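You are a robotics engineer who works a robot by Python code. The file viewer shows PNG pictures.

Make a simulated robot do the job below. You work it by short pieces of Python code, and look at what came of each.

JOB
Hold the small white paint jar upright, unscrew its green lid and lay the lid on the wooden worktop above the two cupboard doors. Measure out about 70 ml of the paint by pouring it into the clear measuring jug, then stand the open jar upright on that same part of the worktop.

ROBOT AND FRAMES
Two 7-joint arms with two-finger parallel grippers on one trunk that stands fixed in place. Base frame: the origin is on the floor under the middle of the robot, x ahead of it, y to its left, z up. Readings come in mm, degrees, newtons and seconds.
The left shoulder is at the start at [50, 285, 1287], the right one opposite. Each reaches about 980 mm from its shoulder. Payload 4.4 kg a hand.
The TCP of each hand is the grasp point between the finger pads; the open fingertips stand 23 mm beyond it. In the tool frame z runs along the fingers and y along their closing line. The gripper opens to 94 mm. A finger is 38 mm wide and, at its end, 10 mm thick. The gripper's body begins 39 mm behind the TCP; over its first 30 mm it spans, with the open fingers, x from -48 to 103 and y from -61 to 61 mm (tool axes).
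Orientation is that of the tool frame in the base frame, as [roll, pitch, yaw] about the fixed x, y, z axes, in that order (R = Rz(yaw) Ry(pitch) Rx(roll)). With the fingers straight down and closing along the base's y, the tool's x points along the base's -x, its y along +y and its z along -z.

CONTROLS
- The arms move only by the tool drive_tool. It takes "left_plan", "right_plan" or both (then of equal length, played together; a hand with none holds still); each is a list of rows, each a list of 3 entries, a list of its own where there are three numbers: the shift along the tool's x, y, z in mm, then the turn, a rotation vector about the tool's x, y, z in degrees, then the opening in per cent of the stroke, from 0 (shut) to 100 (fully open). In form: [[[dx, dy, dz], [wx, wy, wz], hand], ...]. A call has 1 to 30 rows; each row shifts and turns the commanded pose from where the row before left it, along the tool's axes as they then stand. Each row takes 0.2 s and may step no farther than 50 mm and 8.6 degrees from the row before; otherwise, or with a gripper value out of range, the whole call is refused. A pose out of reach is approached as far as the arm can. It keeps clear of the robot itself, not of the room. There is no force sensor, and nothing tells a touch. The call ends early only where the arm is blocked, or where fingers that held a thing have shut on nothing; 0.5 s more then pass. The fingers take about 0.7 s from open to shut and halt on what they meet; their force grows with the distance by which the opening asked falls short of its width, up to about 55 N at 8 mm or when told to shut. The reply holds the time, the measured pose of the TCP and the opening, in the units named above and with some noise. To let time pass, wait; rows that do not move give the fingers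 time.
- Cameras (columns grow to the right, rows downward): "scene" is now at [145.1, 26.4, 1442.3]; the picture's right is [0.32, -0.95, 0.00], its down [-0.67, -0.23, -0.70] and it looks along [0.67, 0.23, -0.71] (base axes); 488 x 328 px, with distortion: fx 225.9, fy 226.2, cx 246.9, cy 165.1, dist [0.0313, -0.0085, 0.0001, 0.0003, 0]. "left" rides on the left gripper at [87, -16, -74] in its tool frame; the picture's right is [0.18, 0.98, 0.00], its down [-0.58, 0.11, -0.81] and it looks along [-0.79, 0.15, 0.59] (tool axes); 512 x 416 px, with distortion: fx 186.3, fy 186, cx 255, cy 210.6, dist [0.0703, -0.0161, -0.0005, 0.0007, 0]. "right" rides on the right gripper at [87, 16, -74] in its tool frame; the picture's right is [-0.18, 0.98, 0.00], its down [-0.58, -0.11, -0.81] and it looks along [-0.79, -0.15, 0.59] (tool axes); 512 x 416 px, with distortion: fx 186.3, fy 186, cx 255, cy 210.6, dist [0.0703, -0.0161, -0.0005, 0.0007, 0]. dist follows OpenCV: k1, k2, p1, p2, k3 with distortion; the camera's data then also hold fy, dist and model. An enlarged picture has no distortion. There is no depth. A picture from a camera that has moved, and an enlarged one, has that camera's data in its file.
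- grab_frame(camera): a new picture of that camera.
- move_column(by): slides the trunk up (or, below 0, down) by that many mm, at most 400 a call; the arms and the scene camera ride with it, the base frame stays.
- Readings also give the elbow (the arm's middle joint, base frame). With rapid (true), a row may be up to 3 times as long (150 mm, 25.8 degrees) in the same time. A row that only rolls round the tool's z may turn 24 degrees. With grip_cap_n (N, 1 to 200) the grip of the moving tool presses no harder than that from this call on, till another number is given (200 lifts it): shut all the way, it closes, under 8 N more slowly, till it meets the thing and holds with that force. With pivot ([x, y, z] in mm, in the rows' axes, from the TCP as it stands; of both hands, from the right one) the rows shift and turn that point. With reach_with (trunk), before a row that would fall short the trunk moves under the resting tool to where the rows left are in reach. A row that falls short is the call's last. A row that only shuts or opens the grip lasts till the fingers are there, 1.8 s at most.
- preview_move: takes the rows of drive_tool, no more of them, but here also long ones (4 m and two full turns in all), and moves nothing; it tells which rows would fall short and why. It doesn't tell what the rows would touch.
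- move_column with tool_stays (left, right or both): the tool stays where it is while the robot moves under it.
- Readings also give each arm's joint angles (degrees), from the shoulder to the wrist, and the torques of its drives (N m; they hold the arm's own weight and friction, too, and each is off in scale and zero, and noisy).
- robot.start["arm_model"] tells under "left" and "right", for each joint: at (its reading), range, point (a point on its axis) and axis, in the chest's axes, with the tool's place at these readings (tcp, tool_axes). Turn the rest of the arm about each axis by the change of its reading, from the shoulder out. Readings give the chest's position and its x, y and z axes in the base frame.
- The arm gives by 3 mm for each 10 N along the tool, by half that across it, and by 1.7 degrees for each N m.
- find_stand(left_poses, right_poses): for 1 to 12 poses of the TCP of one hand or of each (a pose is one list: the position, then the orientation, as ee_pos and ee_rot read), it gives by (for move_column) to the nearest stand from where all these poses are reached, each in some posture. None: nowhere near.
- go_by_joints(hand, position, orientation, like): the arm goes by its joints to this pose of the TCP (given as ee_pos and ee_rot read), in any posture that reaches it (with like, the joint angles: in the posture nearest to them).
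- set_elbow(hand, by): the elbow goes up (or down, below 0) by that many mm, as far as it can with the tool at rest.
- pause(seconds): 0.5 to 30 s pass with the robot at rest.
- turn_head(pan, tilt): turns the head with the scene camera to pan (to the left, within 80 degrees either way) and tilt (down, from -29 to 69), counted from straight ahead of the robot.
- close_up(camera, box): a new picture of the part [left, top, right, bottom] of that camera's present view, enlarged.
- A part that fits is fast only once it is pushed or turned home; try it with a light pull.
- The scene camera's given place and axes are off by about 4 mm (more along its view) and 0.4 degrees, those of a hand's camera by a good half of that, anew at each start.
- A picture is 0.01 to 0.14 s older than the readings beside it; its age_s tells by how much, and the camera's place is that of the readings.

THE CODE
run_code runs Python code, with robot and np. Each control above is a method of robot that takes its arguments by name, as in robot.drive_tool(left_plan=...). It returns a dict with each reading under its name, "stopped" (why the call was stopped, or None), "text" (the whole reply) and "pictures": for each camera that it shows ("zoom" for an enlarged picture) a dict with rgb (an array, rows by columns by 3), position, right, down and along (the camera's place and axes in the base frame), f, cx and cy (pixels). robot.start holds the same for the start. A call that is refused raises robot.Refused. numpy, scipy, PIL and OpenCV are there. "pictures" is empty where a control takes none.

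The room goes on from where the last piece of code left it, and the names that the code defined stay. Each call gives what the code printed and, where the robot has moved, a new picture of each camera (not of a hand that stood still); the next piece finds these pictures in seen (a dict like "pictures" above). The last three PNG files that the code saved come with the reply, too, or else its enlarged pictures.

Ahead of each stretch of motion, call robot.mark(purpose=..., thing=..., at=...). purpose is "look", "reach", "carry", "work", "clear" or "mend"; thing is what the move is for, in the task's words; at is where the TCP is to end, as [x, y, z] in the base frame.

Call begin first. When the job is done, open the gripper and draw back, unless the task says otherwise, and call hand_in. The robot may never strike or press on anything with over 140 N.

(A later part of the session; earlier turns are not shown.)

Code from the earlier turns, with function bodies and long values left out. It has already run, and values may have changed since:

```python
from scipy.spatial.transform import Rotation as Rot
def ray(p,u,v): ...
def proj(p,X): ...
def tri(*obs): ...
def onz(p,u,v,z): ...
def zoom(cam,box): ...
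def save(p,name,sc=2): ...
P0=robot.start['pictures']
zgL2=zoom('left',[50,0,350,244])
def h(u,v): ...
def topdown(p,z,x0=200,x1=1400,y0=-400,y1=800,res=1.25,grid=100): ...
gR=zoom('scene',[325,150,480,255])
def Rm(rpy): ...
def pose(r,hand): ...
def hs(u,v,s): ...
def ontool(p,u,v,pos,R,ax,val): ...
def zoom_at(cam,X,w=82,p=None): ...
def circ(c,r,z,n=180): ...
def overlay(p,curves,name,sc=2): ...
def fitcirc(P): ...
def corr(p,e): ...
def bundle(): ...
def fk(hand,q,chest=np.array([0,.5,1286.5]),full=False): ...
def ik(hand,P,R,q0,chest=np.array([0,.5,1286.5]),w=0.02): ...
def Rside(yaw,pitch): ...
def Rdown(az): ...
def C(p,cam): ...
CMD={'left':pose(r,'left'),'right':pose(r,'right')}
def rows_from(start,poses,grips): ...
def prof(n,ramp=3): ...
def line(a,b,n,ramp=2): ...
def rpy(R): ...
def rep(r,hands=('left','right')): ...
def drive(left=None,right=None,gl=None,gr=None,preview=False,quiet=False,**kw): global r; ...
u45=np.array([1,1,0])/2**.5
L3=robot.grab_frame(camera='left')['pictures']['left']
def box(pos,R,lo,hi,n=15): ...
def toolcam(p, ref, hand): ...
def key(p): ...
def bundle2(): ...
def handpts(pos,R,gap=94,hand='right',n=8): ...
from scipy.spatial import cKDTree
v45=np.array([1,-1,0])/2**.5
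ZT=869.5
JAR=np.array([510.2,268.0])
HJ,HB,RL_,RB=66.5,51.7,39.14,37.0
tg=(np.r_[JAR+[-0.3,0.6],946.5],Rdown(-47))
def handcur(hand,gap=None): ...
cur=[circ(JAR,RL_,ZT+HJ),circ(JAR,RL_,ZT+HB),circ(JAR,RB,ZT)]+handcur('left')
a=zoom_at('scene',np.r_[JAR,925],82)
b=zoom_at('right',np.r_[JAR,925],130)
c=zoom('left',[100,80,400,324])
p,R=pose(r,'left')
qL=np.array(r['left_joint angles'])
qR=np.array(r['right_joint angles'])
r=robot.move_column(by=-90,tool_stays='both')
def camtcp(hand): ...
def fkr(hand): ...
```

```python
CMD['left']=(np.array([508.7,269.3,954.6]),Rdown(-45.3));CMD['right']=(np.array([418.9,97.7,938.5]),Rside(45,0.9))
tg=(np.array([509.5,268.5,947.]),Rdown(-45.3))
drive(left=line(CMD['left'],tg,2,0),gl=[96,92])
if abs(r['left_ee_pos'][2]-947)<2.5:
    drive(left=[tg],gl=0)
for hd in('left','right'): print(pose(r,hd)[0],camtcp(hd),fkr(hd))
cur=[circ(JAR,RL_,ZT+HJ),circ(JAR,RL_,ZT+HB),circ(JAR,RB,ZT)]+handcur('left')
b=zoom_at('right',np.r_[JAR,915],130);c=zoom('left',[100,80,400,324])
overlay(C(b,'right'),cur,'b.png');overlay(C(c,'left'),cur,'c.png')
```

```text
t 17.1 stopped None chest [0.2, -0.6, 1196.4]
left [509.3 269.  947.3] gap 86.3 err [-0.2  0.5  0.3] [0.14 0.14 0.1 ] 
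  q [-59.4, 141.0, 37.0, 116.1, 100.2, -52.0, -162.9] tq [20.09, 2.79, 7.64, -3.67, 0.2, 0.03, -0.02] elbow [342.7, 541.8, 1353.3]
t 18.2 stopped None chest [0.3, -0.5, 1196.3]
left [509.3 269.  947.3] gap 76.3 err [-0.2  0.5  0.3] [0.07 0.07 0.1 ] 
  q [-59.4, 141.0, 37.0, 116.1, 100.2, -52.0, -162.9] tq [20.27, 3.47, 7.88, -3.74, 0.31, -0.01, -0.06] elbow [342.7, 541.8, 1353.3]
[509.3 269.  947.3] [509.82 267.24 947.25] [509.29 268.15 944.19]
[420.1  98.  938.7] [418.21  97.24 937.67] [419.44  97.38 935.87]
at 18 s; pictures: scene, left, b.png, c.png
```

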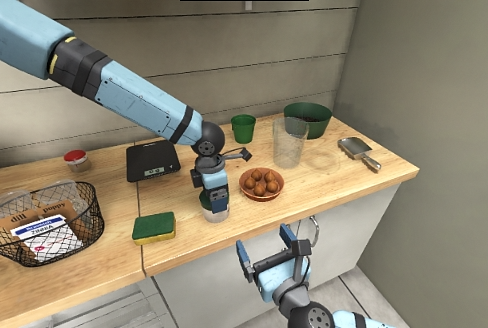

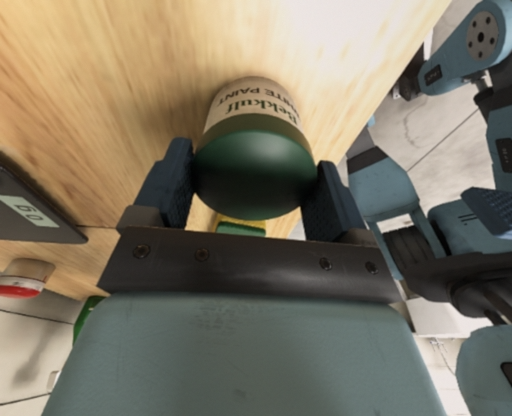

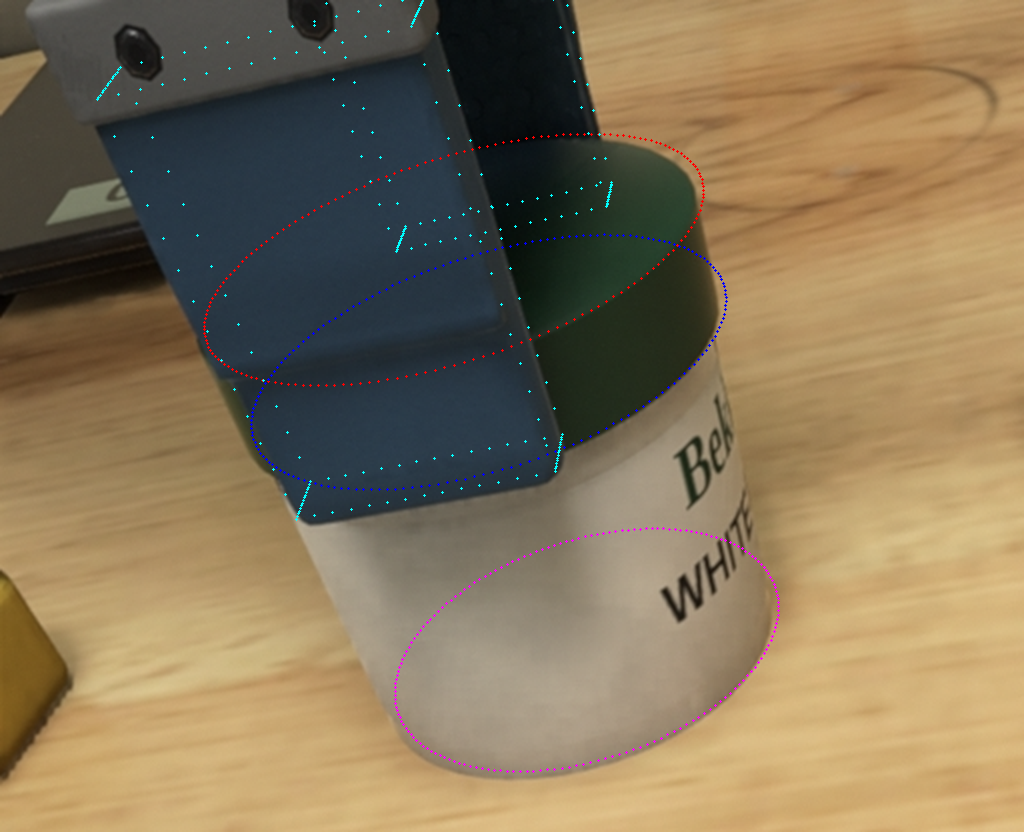

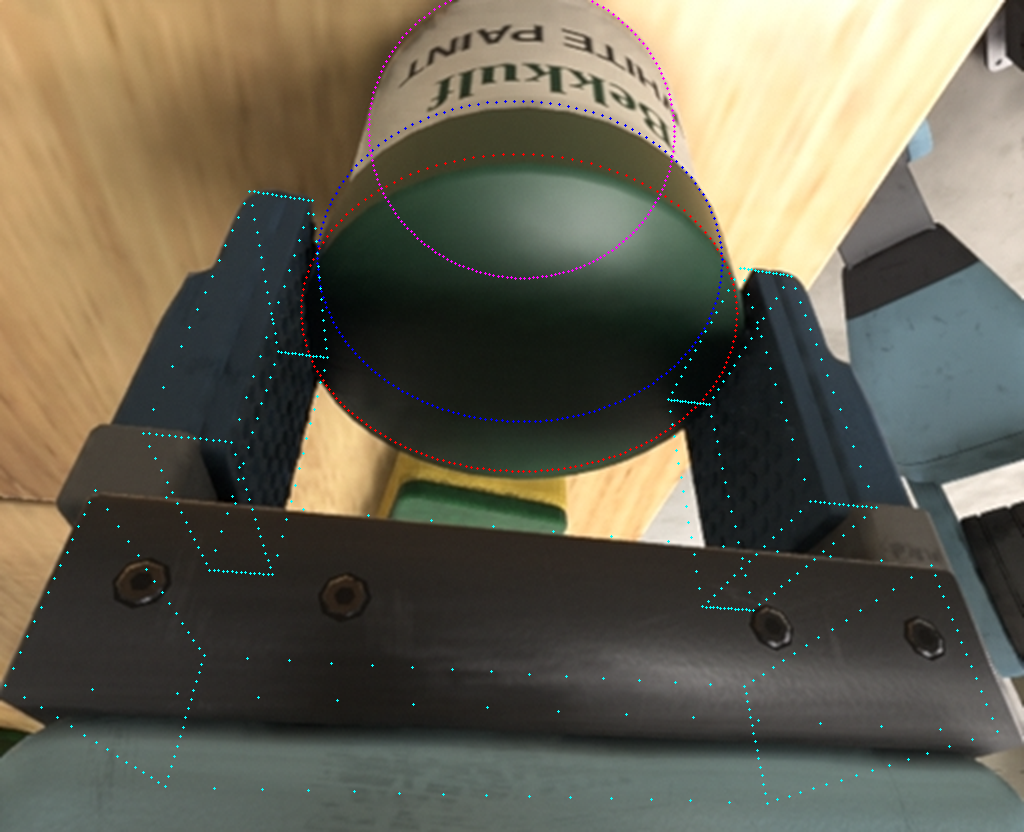

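```python
JAR=np.array([509.3,268.9])
Lup=(CMD['left'][0]+[0,0,40],CMD['left'][1])
def bez(P,n,ramp=3):
    P=[np.array(p,float) for p in P];out=[]
    for s in prof(n,ramp):
        Q=P
        while len(Q)>1: Q=[a+(b-a)*s for a,b in zip(Q[:-1],Q[1:])]
        out.append(Q[0])
    return out
G=np.r_[JAR,934.5]-14*u45
e_=G-45*u45
ps=bez([CMD['right'][0],e_-60*u45,e_],9)
rs=line(CMD['right'],(e_,Rside(45,0)),9)
Lp=line(CMD['left'],Lup,5)+[Lup]*4
robot.mark(purpose='reach',thing='white paint jar',at=list(map(float,G)))
drive(left=Lp,right=[(p,q[1]) for p,q in zip(ps,rs)])
for hd in('left','right'): print(pose(r,hd)[0],camtcp(hd),fkr(hd))
ZB=ZT+40
cur=[circ(JAR,RL_,ZB+HJ),circ(JAR,RL_,ZB+HB),circ(JAR,RB,ZB)]+handcur('left')+handcur('right')
a=zoom_at('scene',np.r_[JAR-25,945],100);b=zoom('right',[110,20,410,264]);c=zoom('left',[150,30,450,274])
overlay(C(a,'scene'),cur,'a.png');overlay(C(b,'right'),cur,'b.png');overlay(C(c,'left'),cur,'c.png')
```

```text
t 20.4 stopped None chest [0.7, 0.8, 1196.2]
left [510.2 267.7 986.5] gap 76.3 err [ 0.7 -0.8 -0.5] [0.07 0.07 0.1 ] 
  q [-55.2, 139.6, 38.5, 117.0, 104.1, -55.8, -165.0] tq [20.71, 3.86, 9.02, -5.32, 0.3, -0.04, -0.03] elbow [330.2, 551.6, 1371.8]
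right [466.7 228.2 934.1] gap 93.7 err [-0.88  1.02 -0.4 ] [-0.11  0.28 -0.1 ] 
  q [47.7, 2.8, -88.6, 98.6, 142.5, 48.4, 83.3] tq [23.12, -6.68, 5.98, 10.37, -0.68, -0.12, -0.35] elbow [362.8, -284.6, 914.2]
[510.2 267.7 986.5] [510.12 267.14 987.05] [510.39 269.38 984.76]
[466.7 228.2 934.1] [466.81 230.1  932.98] [467.63 230.04 932.44]
at 20 s; pictures: scene, right, left, a.png, b.png, c.png
```

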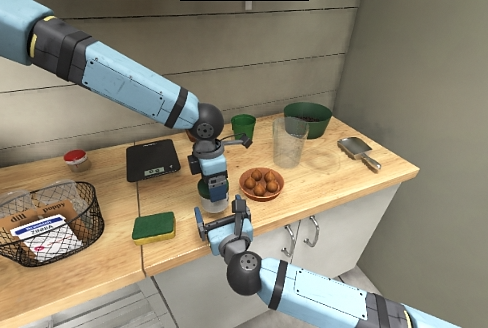

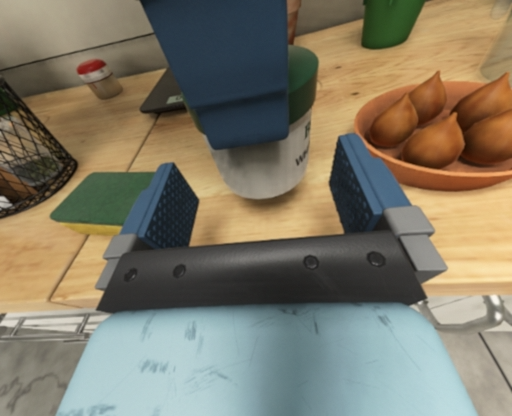

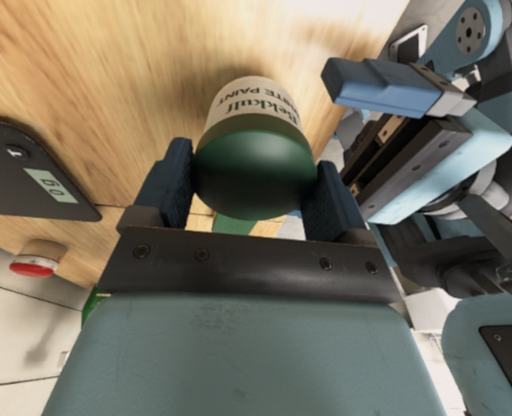

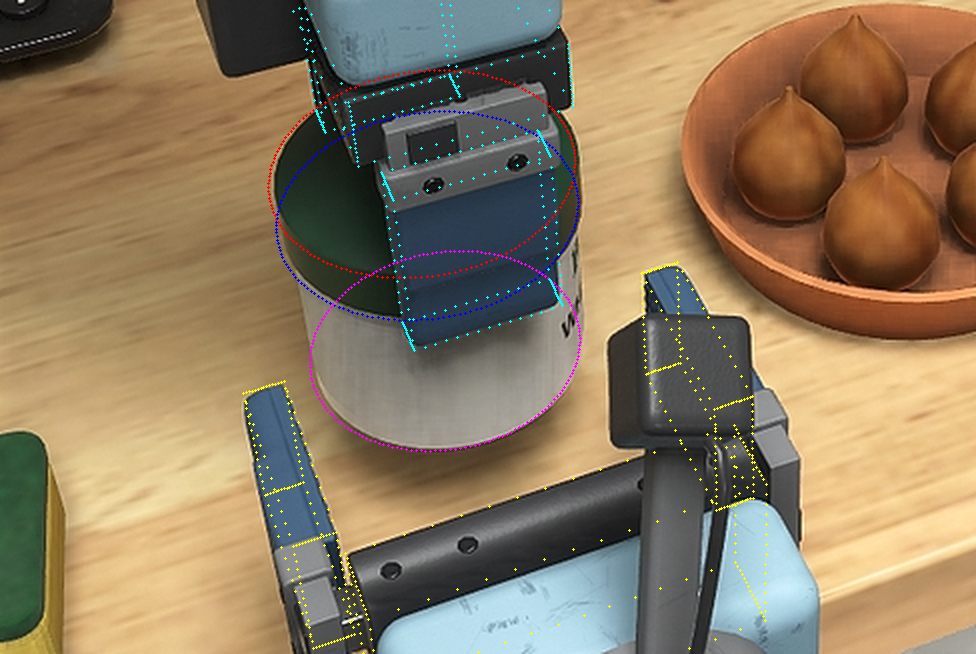

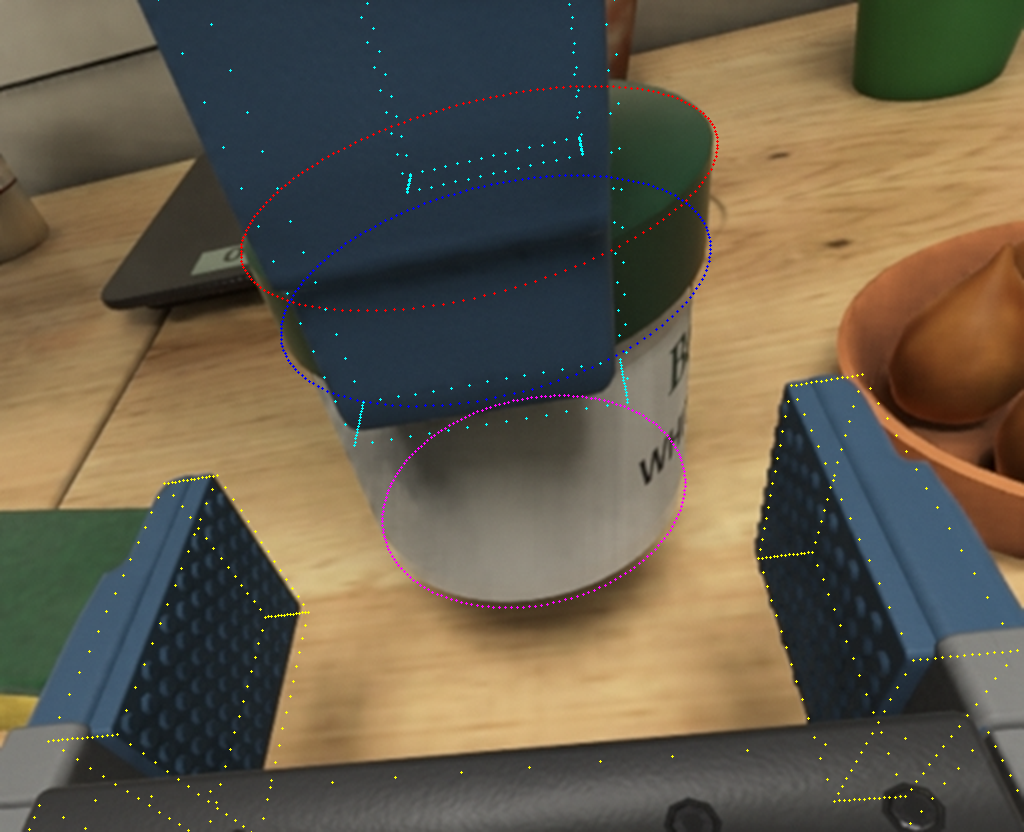

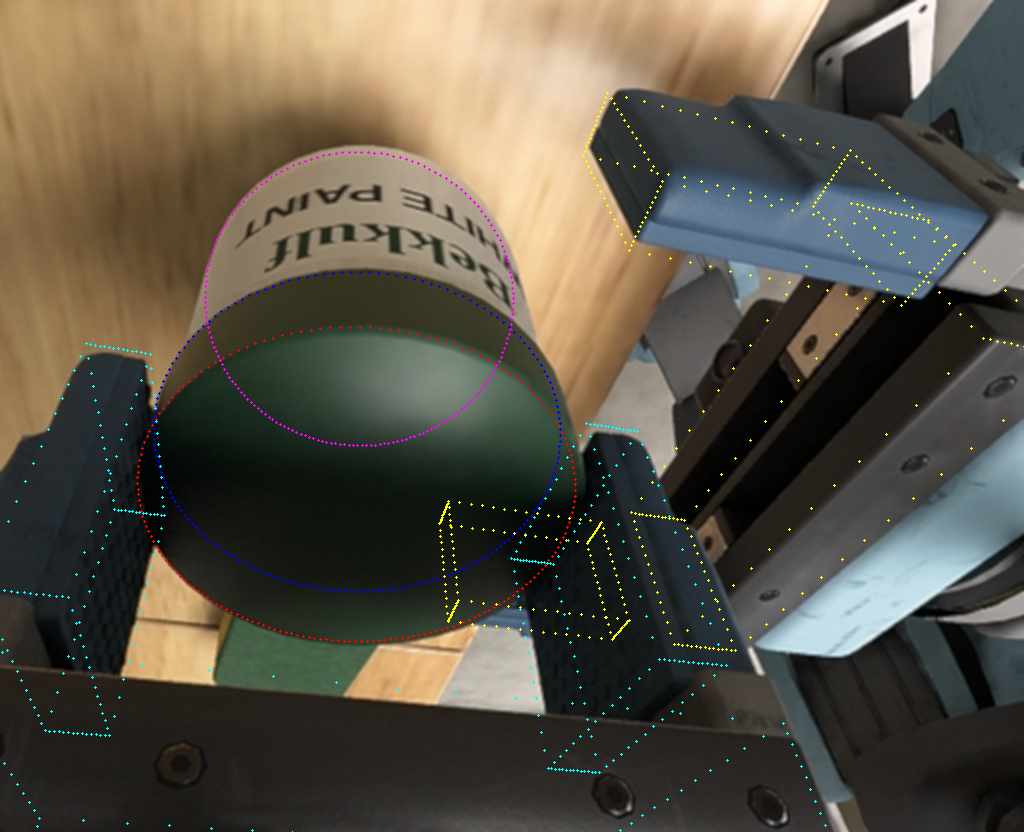

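```python
G2=G+1.7*v45-0.3*u45+[0,0,0.8]
pl=line(CMD['right'],(G2,Rside(45,0)),5,2)
x=drive(right=pl,preview=True)
if 'every row' in x['text']:
    drive(right=pl,gr=[100,100,97,94,91])
    for hd in('left','right'): print(pose(r,hd)[0],camtcp(hd),fkr(hd))
    cur=[circ(JAR,RL_,ZB+HJ),circ(JAR,RL_,ZB+HB),circ(JAR,RB,ZB)]+handcur('left')+handcur('right')
    a=zoom_at('scene',np.r_[JAR-10,945],100);b=zoom('right',[110,60,410,304]);c=zoom('left',[150,0,450,244])
    save(a,'a.png');save(b,'b.png');save(c,'c.png')
```

```text
every row is in reach
t 22.1 stopped None chest [0.8, 0.7, 1196.3]
right [501.2 257.8 934.6] gap 84.8 err [ 0.81  0.21 -0.7 ] [-0.04  0.09  0.1 ] 
  q [49.6, -1.1, -87.4, 91.0, 143.2, 44.9, 85.2] tq [23.29, -7.94, 6.32, 9.88, -0.73, -0.1, -0.33] elbow [370.5, -258.0, 924.8]
[510.2 267.6 986.5] [510.03 267.23 987.11] [510.49 269.28 984.86]
[501.2 257.8 934.6] [500.18 257.65 934.79] [501.03 258.64 933.07]
at 22 s; pictures: scene, right, a.png, b.png, c.png
```

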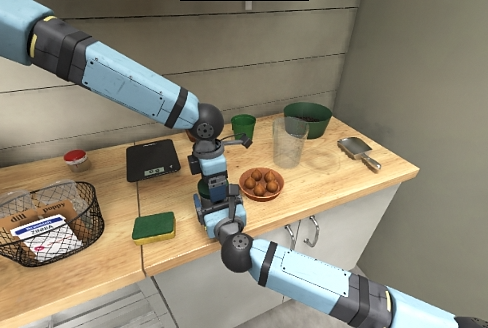

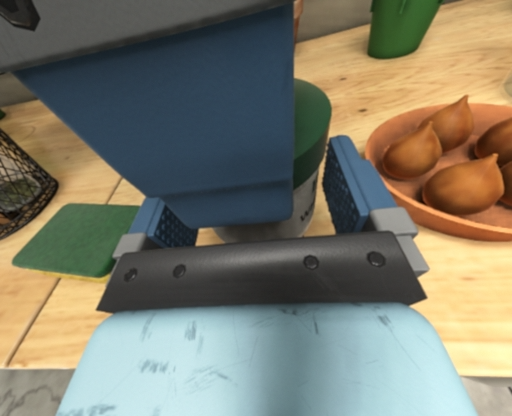

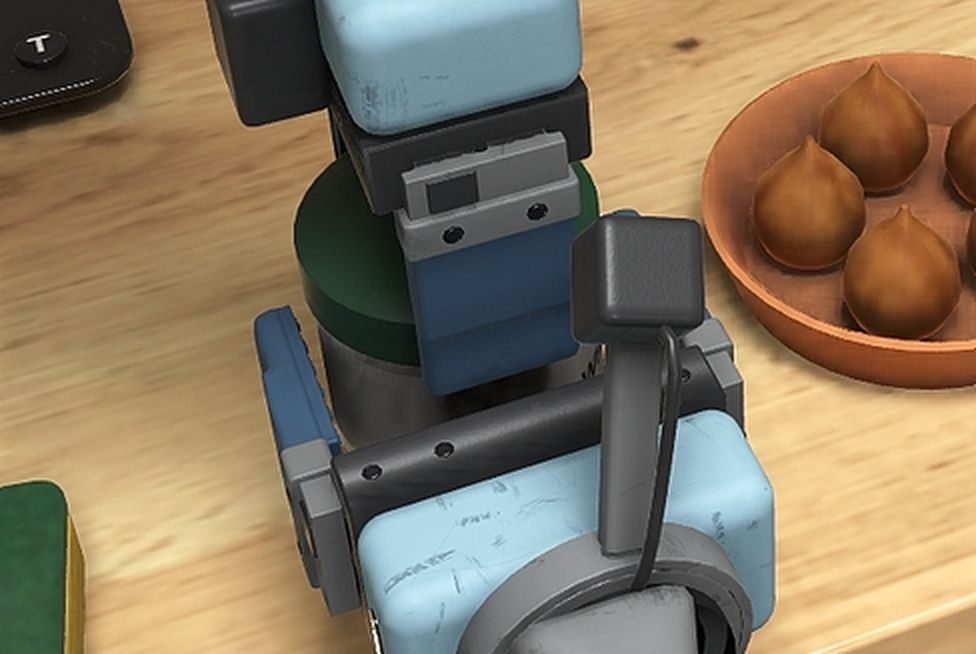

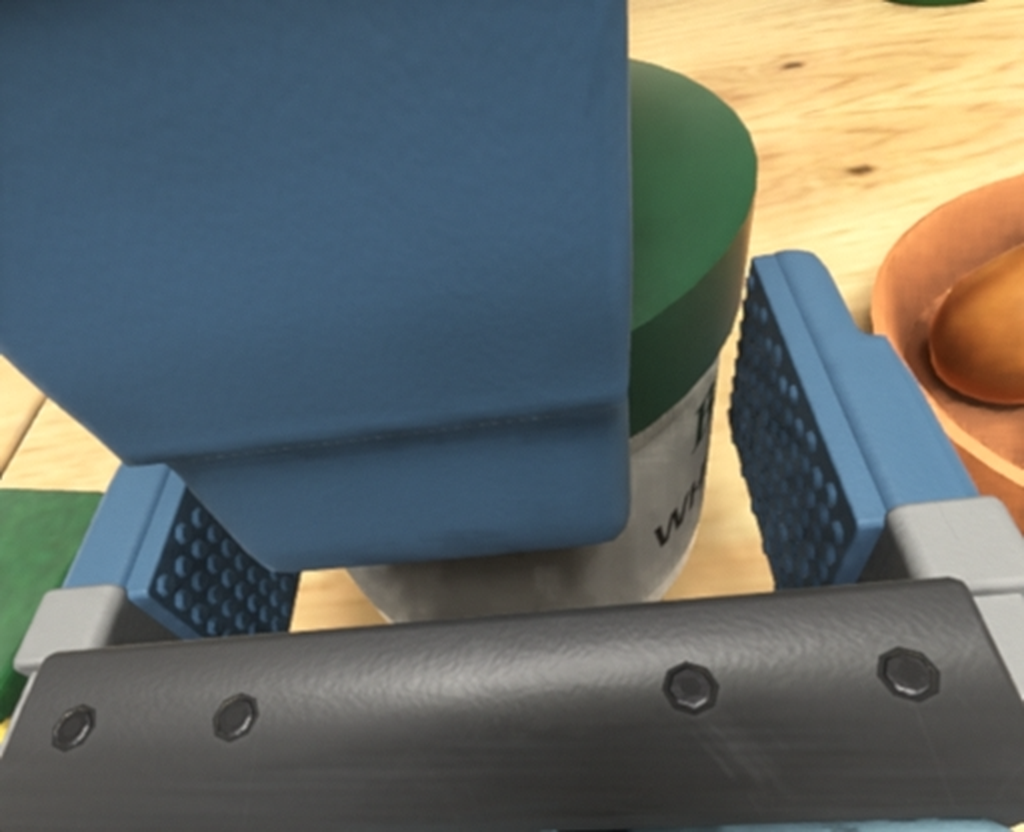

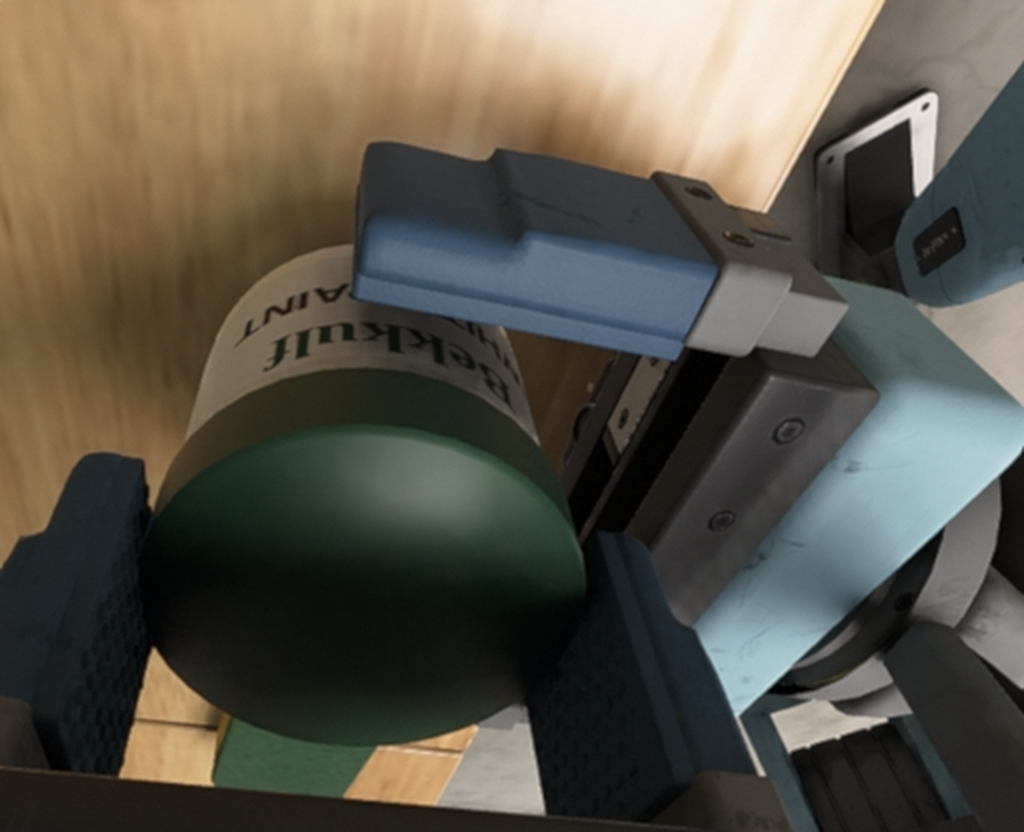

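```python
drive(right=[CMD['right']],gr=0)
rep(r)
pre=zoom('right',[110,60,410,304])
AZ0=-45.3;LC=CMD['left'][0]+Rdown(AZ0)@[-0.8,0,0]
def unscrew(a0,a1,n,ramp=2):
    out=[]
    for s in prof(n,ramp):
        a=a0+(a1-a0)*s;R=Rdown(AZ0+a);out.append((LC+R@[0.8,0,0]+[0,0,a/360*3.2],R))
    return out
robot.mark(purpose='work',thing='green lid',at=list(map(float,LC)))
drive(left=unscrew(0,60,9,2));rep(r)
a=zoom_at('scene',np.r_[JAR-10,945],100);b=zoom('right',[110,60,410,304]);c=zoom('left',[110,0,410,244])
save(pre,'a.png',1.5);save(b,'b.png',1.5);save(c,'c.png',1.5)
```

```text
t 23.0 stopped None chest [0.8, 0.7, 1196.3]
right [501.  257.8 934.5] gap 71.8 err [ 0.61  0.21 -0.8 ] [-0.13  0.15  0.1 ] 
  q [49.6, -1.1, -87.4, 91.0, 143.2, 44.9, 85.2] tq [24.72, -5.92, 6.76, 9.38, -0.62, 0.22, -0.3] elbow [370.5, -258.0, 924.8]
t 23.0 stopped None chest [0.8, 0.7, 1196.3]
left [510.4 267.3 986.5] gap 76.3 err [ 0.9 -1.2 -0.5] [-0.07  0.07  0.1 ] 
  q [-55.2, 139.6, 38.6, 117.0, 104.1, -55.6, -165.0] tq [20.21, 3.92, 8.25, -4.06, 0.31, -0.37, -0.05] elbow [330.2, 551.6, 1371.8]
right [501.  257.8 934.5] gap 71.8 err [ 0.61  0.21 -0.8 ] [-0.13  0.15  0.1 ] 
  q [49.6, -1.1, -87.4, 91.0, 143.2, 44.9, 85.2] tq [24.72, -5.92, 6.76, 9.38, -0.62, 0.22, -0.3] elbow [370.5, -258.0, 924.8]
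t 25.1 stopped None chest [0.7, 0.6, 1196.3]
left [510.7 267.8 986.7] gap 76.3 err [ 0.99 -1.47 -0.83] [-0.29 -0.08  0.7 ] 
  q [-53.5, 141.1, 36.0, 117.0, 105.8, -53.2, -105.3] tq [19.63, 3.53, 7.69, -5.52, 0.22, -0.58, 0.0] elbow [330.5, 538.2, 1382.4]
t 25.1 stopped None chest [0.7, 0.6, 1196.3]
left [510.7 267.8 986.7] gap 76.3 err [ 0.99 -1.47 -0.83] [-0.29 -0.08  0.7 ] 
  q [-53.5, 141.1, 36.0, 117.0, 105.8, -53.2, -105.3] tq [19.63, 3.53, 7.69, -5.52, 0.22, -0.58, 0.0] elbow [330.5, 538.2, 1382.4]
right [501.3 258.1 934.1] gap 71.8 err [ 0.91  0.51 -1.2 ] [-0.29  0.06  0.3 ] 
  q [49.7, -1.1, -87.5, 90.9, 143.2, 44.6, 85.1] tq [25.08, -6.48, 7.62, 9.23, -0.85, 0.58, -0.13] elbow [370.3, -253.7, 925.3]
at 25 s; pictures: scene, right, left, a.png, b.png, c.png
```

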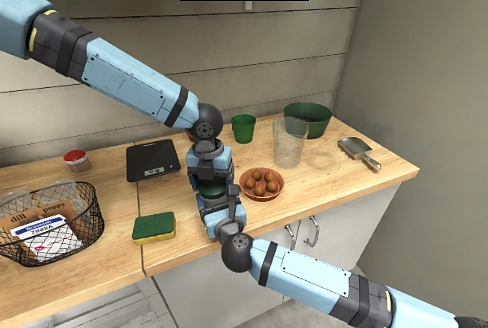

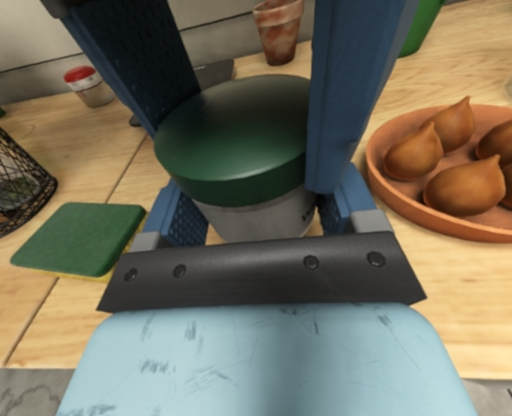

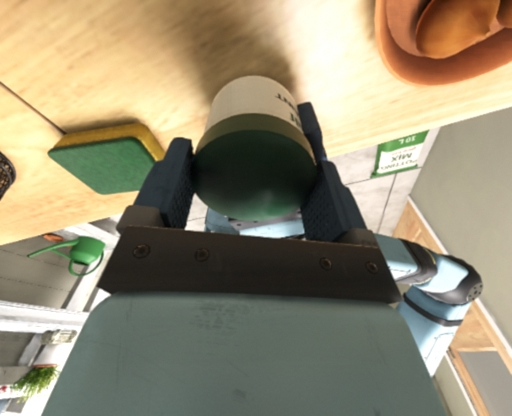

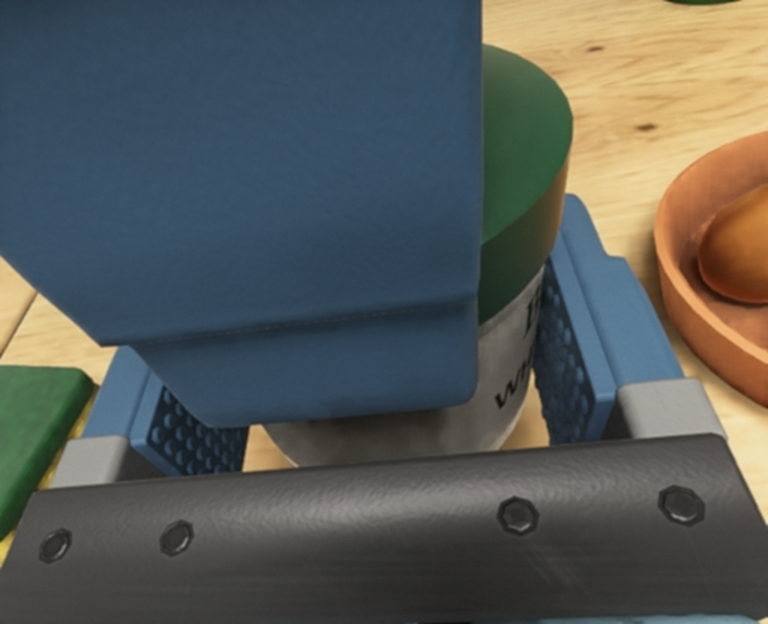

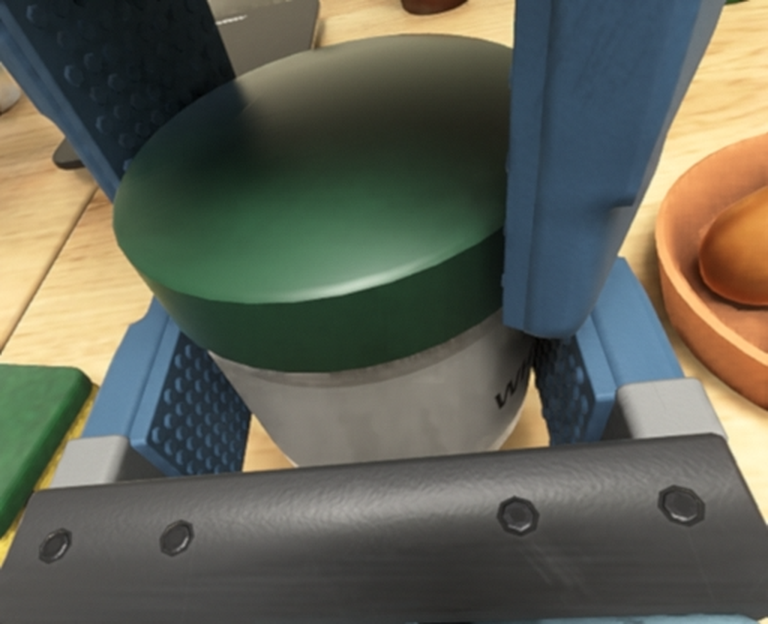

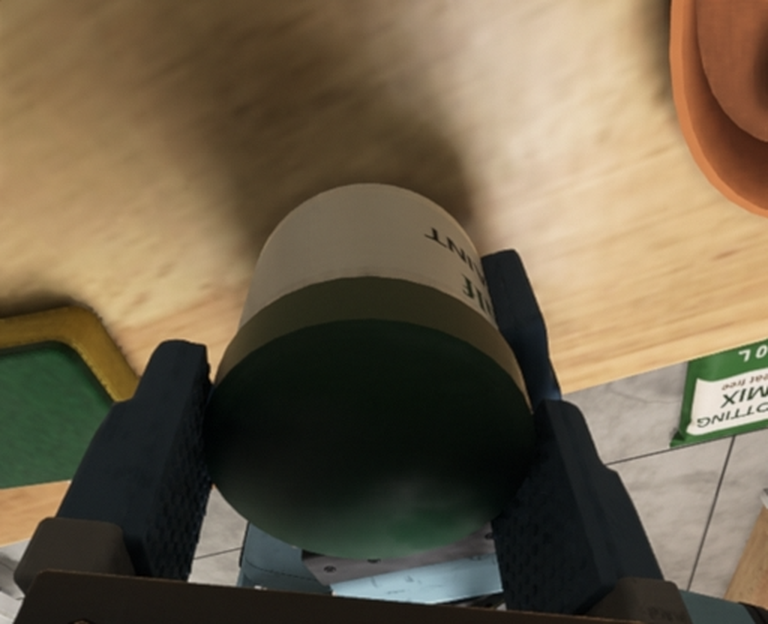

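```python
drive(left=unscrew(60,230,22,2));rep(r,['right'])
def cambox(p,a=12.5,t0=0,t1=-22):
    R=np.stack([p['right'],p['down'],p['along']],1);return box(p['position'],R,[-a,-a,t1],[a,a,t0])
pl_=robot.grab_frame(camera='left')['pictures']['left'];pr_=robot.grab_frame(camera='right')['pictures']['right']
a=zoom_at('scene',np.r_[JAR-50,1020],110);b=zoom('right',[110,60,410,304])
overlay(C(a,'scene'),[cambox(pl_),cambox(pr_)],'a.png',2.5);save(b,'b.png',1.5)
overlay(C(gR,'scene'),[cambox(P0['right'])],'c.png',2)
Tr=cKDTree(cambox(pr_,13.5,3,-23));Pl=cambox(pl_,13.5,3,-23)
for da in range(0,70,10):
    print(da,Tr.query((Pl-LC)@Rot.from_euler('z',da,degrees=True).as_matrix().T+LC)[0].min())
drive(left=unscrew(230,330,13,2),preview=True)
```

```text
t 30.0 stopped None chest [0.8, 1.1, 1196.5]
left [508.8 269.9 989.4] gap 76.3 err [0.66 0.9  0.36] [-0.28 -0.23  1.1 ] 
  q [-53.8, 140.3, 36.9, 117.3, 104.9, -54.2, 65.7] tq [19.94, 2.54, 6.17, -4.58, 0.35, -0.82, 0.09] elbow [326.3, 544.9, 1378.0]
t 30.0 stopped None chest [0.8, 1.1, 1196.5]
right [500.2 258.6 934.2] gap 71.8 err [-0.19  1.01 -1.1 ] [-0.3   0.03  0.4 ] 
  q [49.7, -1.1, -87.5, 90.9, 143.2, 44.6, 85.0] tq [25.25, -5.18, 8.11, 8.54, -0.7, 0.88, -0.19] elbow [368.2, -257.1, 926.4]
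0 39.62070793803952
10 24.552899897683158
20 8.756531071148885
30 2.1466648687504164
40 2.500270386805422
50 3.301497678933566
60 6.9791720261492625
every row is in reach
at 30 s; pictures: scene, right, left, a.png, b.png, c.png
```

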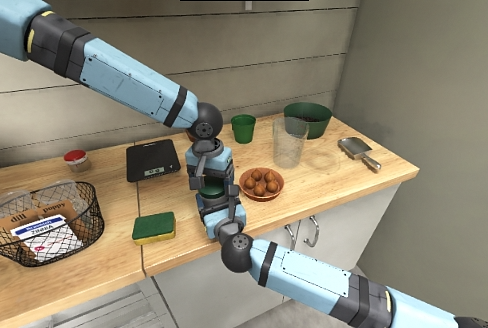

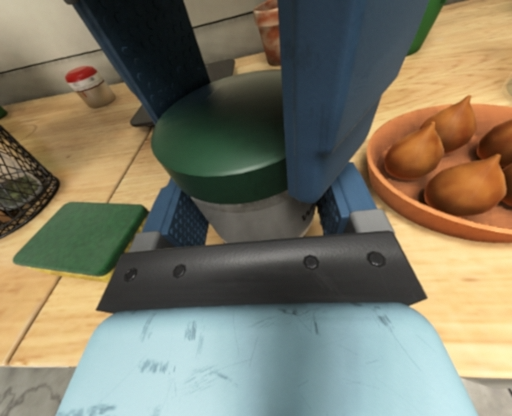

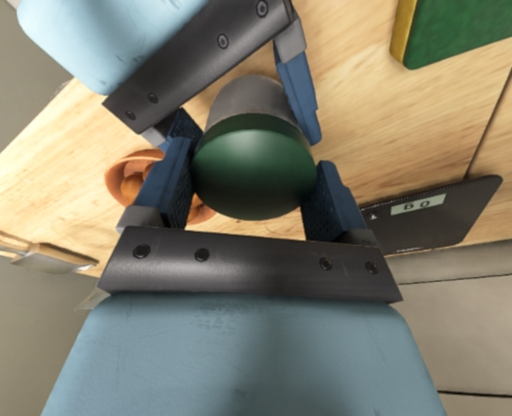

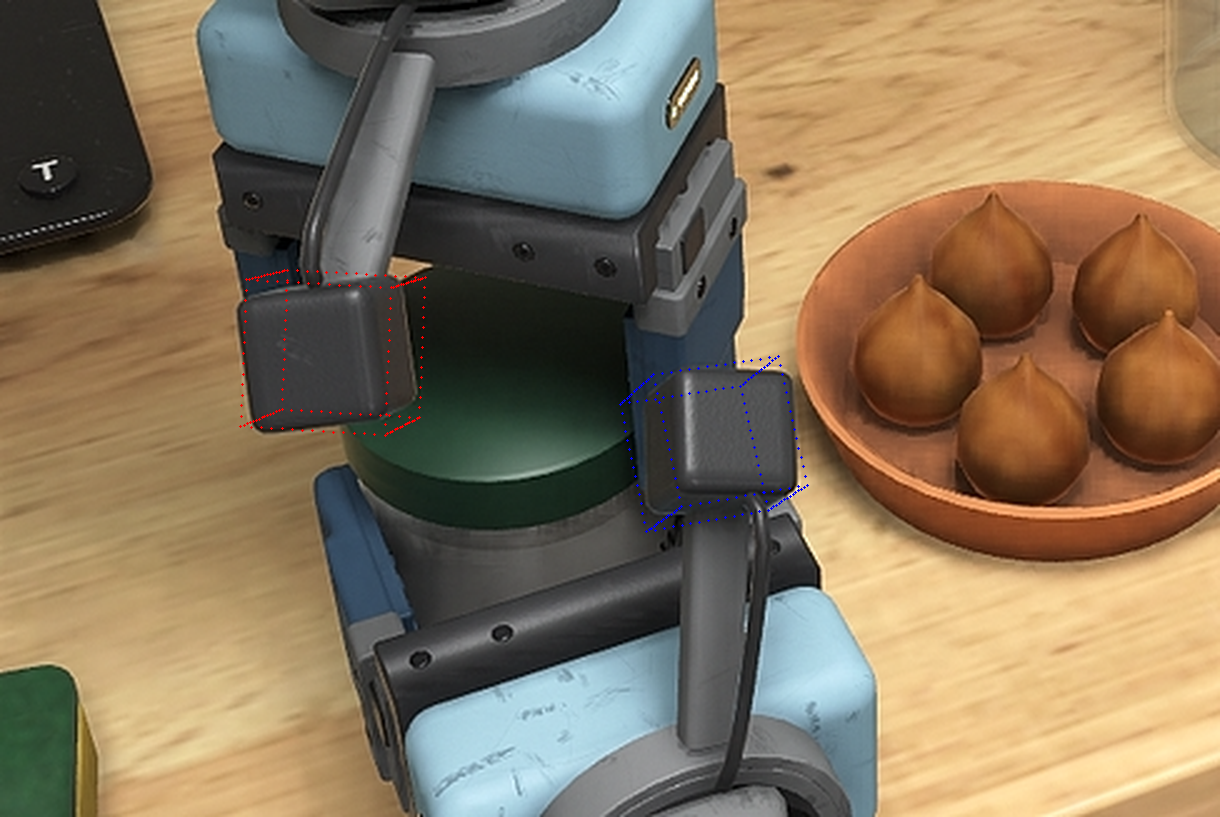

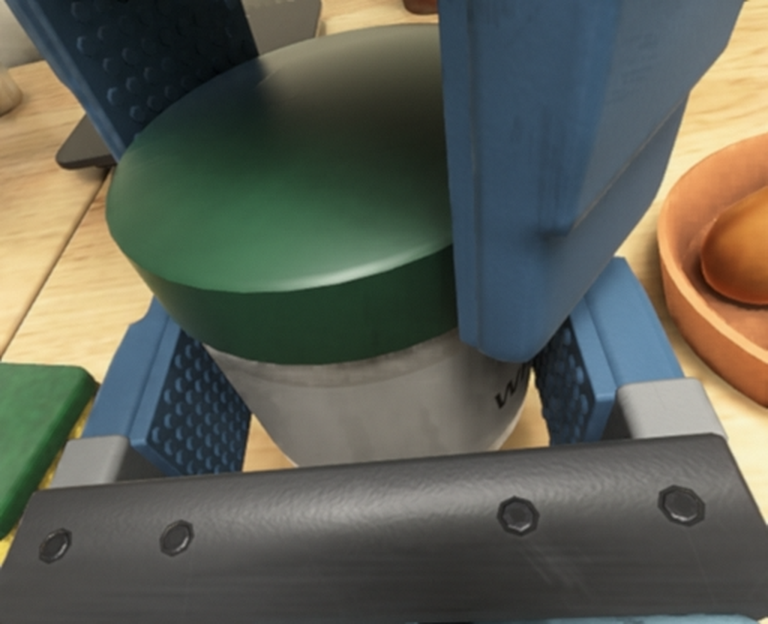

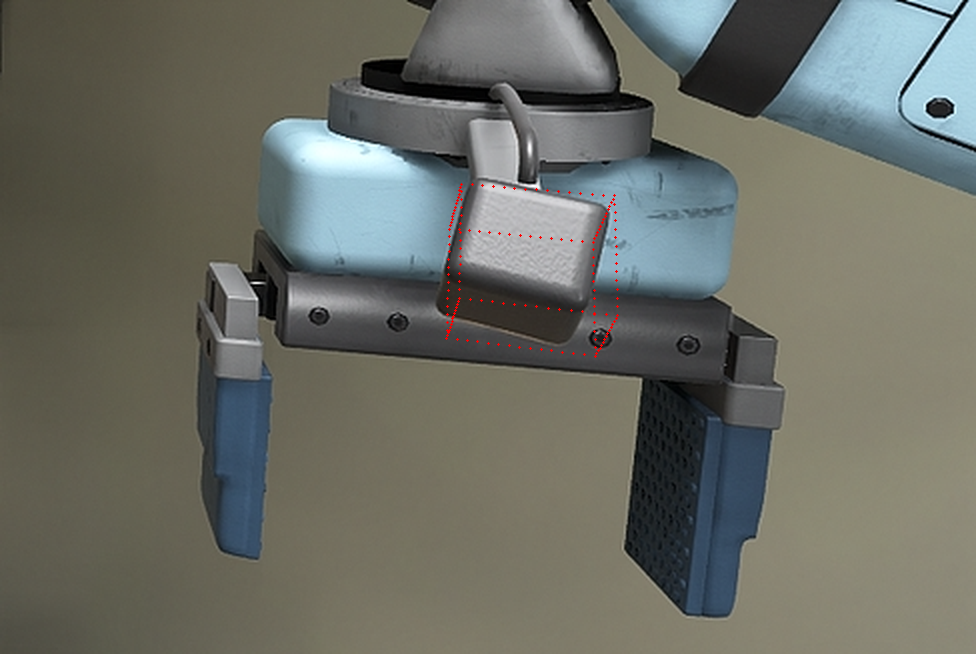

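```python
drive(left=unscrew(230,332,14,2));rep(r,['right'])
b0=zoom('right',[110,60,410,304]);a0=zoom_at('scene',np.r_[JAR,960],90)
if not r['stopped']:
    up=(CMD['left'][0]+[0,0,4],CMD['left'][1])
    drive(left=line(CMD['left'],up,2,0));rep(r,['right'])
b=zoom('right',[110,60,410,304]);c=zoom('left',[110,0,410,244]);a=zoom_at('scene',np.r_[JAR,960],90)
save(np.hstack([b0['rgb'],b['rgb']]),'a.png',1.4);save(np.hstack([a0['rgb'],a['rgb']]),'b.png',1.4);save(c,'c.png',1.5)
```

```text
t 33.1 stopped None chest [1.0, -0.7, 1196.8]
left [509.3 268.  990.2] gap 76.3 err [ 0.13 -0.3   0.25] [-0.32 -0.31  1.1 ] 
  q [-51.9, 142.3, 34.2, 117.3, 107.1, -51.8, 166.6] tq [19.41, 4.08, 6.34, -4.17, 0.5, -0.44, -0.02] elbow [325.6, 532.8, 1392.0]
t 33.1 stopped None chest [1.0, -0.7, 1196.8]
right [499.6 257.1 934.9] gap 71.8 err [-0.79 -0.49 -0.4 ] [-0.3   0.03  0.2 ] 
  q [49.6, -1.1, -87.5, 90.9, 143.1, 44.8, 85.0] tq [25.12, -6.54, 8.52, 9.7, -0.89, 0.43, -0.15] elbow [368.2, -257.1, 926.4]
t 33.7 stopped None chest [1.1, -0.6, 1196.8]
left [510.  268.  992.9] gap 76.3 err [ 0.83 -0.3  -1.05] [-0.07 -0.12  0.8 ] 
  q [-51.6, 142.3, 34.4, 117.3, 107.5, -52.2, 166.2] tq [19.99, 3.76, 8.1, -5.03, 0.35, -0.05, -0.15] elbow [323.8, 532.9, 1393.9]
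t 33.7 stopped None chest [1.1, -0.6, 1196.8]
right [501.2 257.2 934.3] gap 71.8 err [ 0.81 -0.39 -1.  ] [-0.18  0.36  0.1 ] 
  q [49.5, -1.0, -87.4, 90.9, 143.1, 44.8, 85.2] tq [24.49, -8.78, 7.08, 10.53, -0.96, -0.16, -0.35] elbow [369.4, -257.0, 924.6]
at 34 s; pictures: scene, right, left, a.png, b.png, c.png
```

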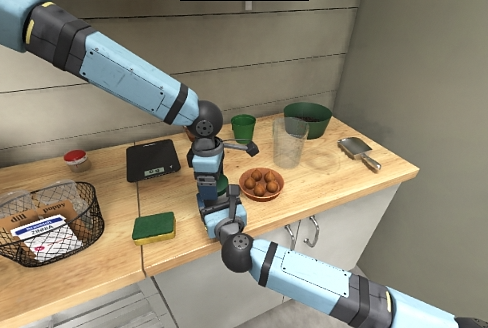

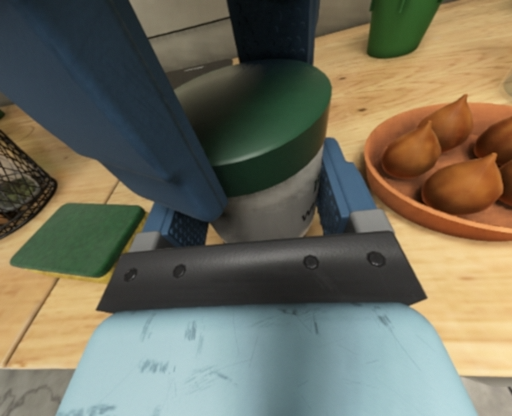

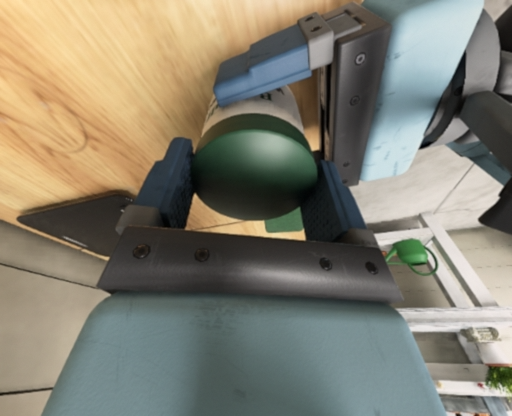

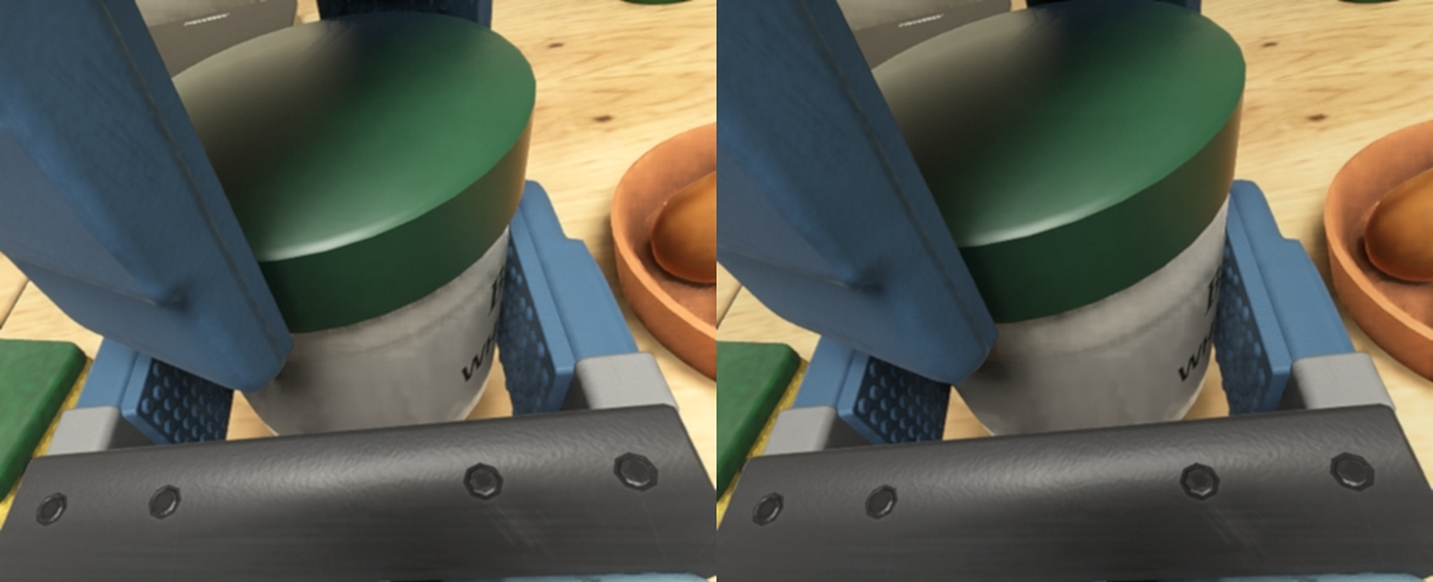

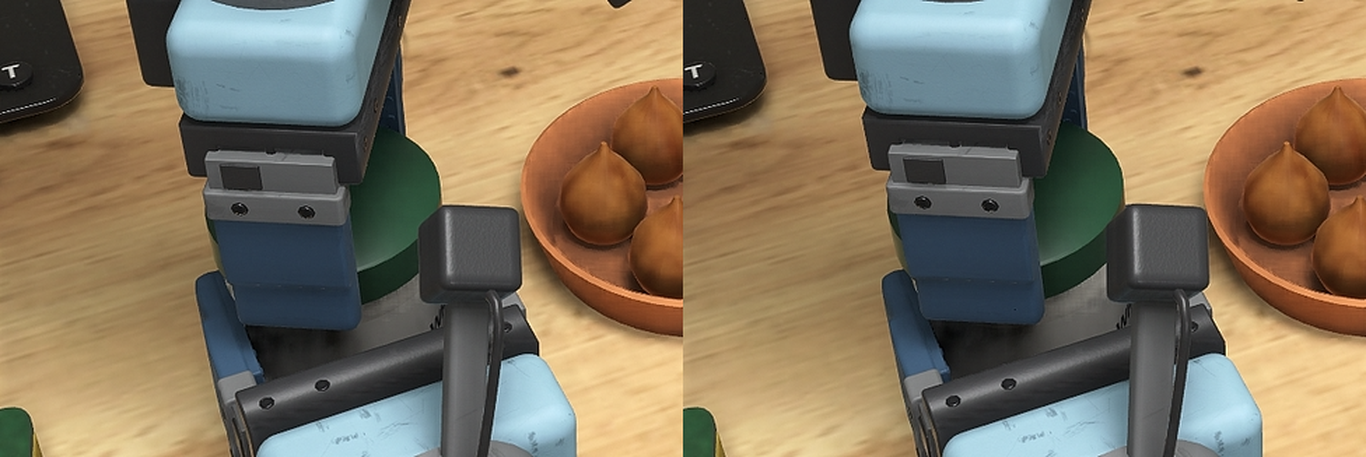

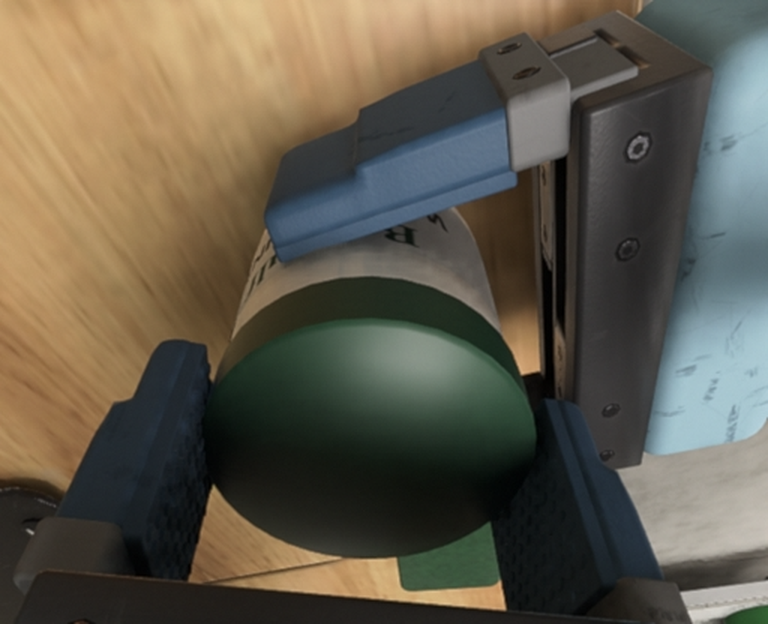

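```python
LID=np.array([635.,370.])
robot.mark(purpose='carry',thing='green lid',at=[635.,370.,895.5])
up=(CMD['left'][0]+[0,0,34],CMD['left'][1])
drive(left=line(CMD['left'],up,5,3));rep(r,['right'])
b=zoom('right',[110,40,410,284]);save(b,'a.png',2)
print(onz(C(zgL2,'left'),*h(733,405),ZT+15),onz(C(zgL2,'left'),*h(828,545),ZT+15),onz(C(zgL2,'left'),*h(895,298),ZT+15))
p0=CMD['left'][0];az0=AZ0+332
ps=bez([p0,p0+[35,28,15],np.r_[LID,1060],np.r_[LID,980],np.r_[LID,900]],20,4)
azs=np.r_[az0+(180-az0)*prof(14,2),[180]*6]
carry=[(p,Rdown(a)) for p,a in zip(ps,azs)]
obst=cKDTree(np.r_[handpts(*pose(r,'right'),72,'right'),circ(JAR,37,974),circ(JAR,20,974),circ(JAR,37,950)])
print([round(obst.query(np.r_[handpts(p,R,76,'left'),circ(p,39,p[2]-26)])[0].min()) for p,R in carry])
drive(left=carry+[(np.r_[LID,894],Rdown(180))],preview=True)
```

```text
t 35.0 stopped None chest [1.1, -0.6, 1196.8]
left [ 509.2  267.7 1027.8] gap 76.3 err [ 0.03 -0.6  -0.15] [-0.07 -0.12  0.7 ] 
  q [-47.9, 141.2, 35.5, 117.8, 110.8, -55.6, 164.3] tq [19.3, 4.35, 8.02, -5.88, 0.33, -0.09, -0.13] elbow [306.9, 540.0, 1409.1]
t 35.0 stopped None chest [1.1, -0.6, 1196.8]
right [500.8 257.5 934.4] gap 71.8 err [ 0.41 -0.09 -0.9 ] [-0.05  0.09  0.1 ] 
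  q [49.5, -1.1, -87.4, 90.9, 143.1, 44.8, 85.2] tq [24.97, -8.64, 7.18, 10.76, -0.93, -0.16, -0.28] elbow [369.4, -257.0, 924.6]
[622.21 465.92 884.5 ] [761.69 609.32 884.5 ] [509.38 574.63 884.5 ]
[27, 31, 33, 36, 38, 38, 38, 40, 45, 52, 59, 66, 72, 72, 59, 47, 36, 33, 33, 33]
every row is in reach
at 35 s; pictures: scene, left, a.png
```

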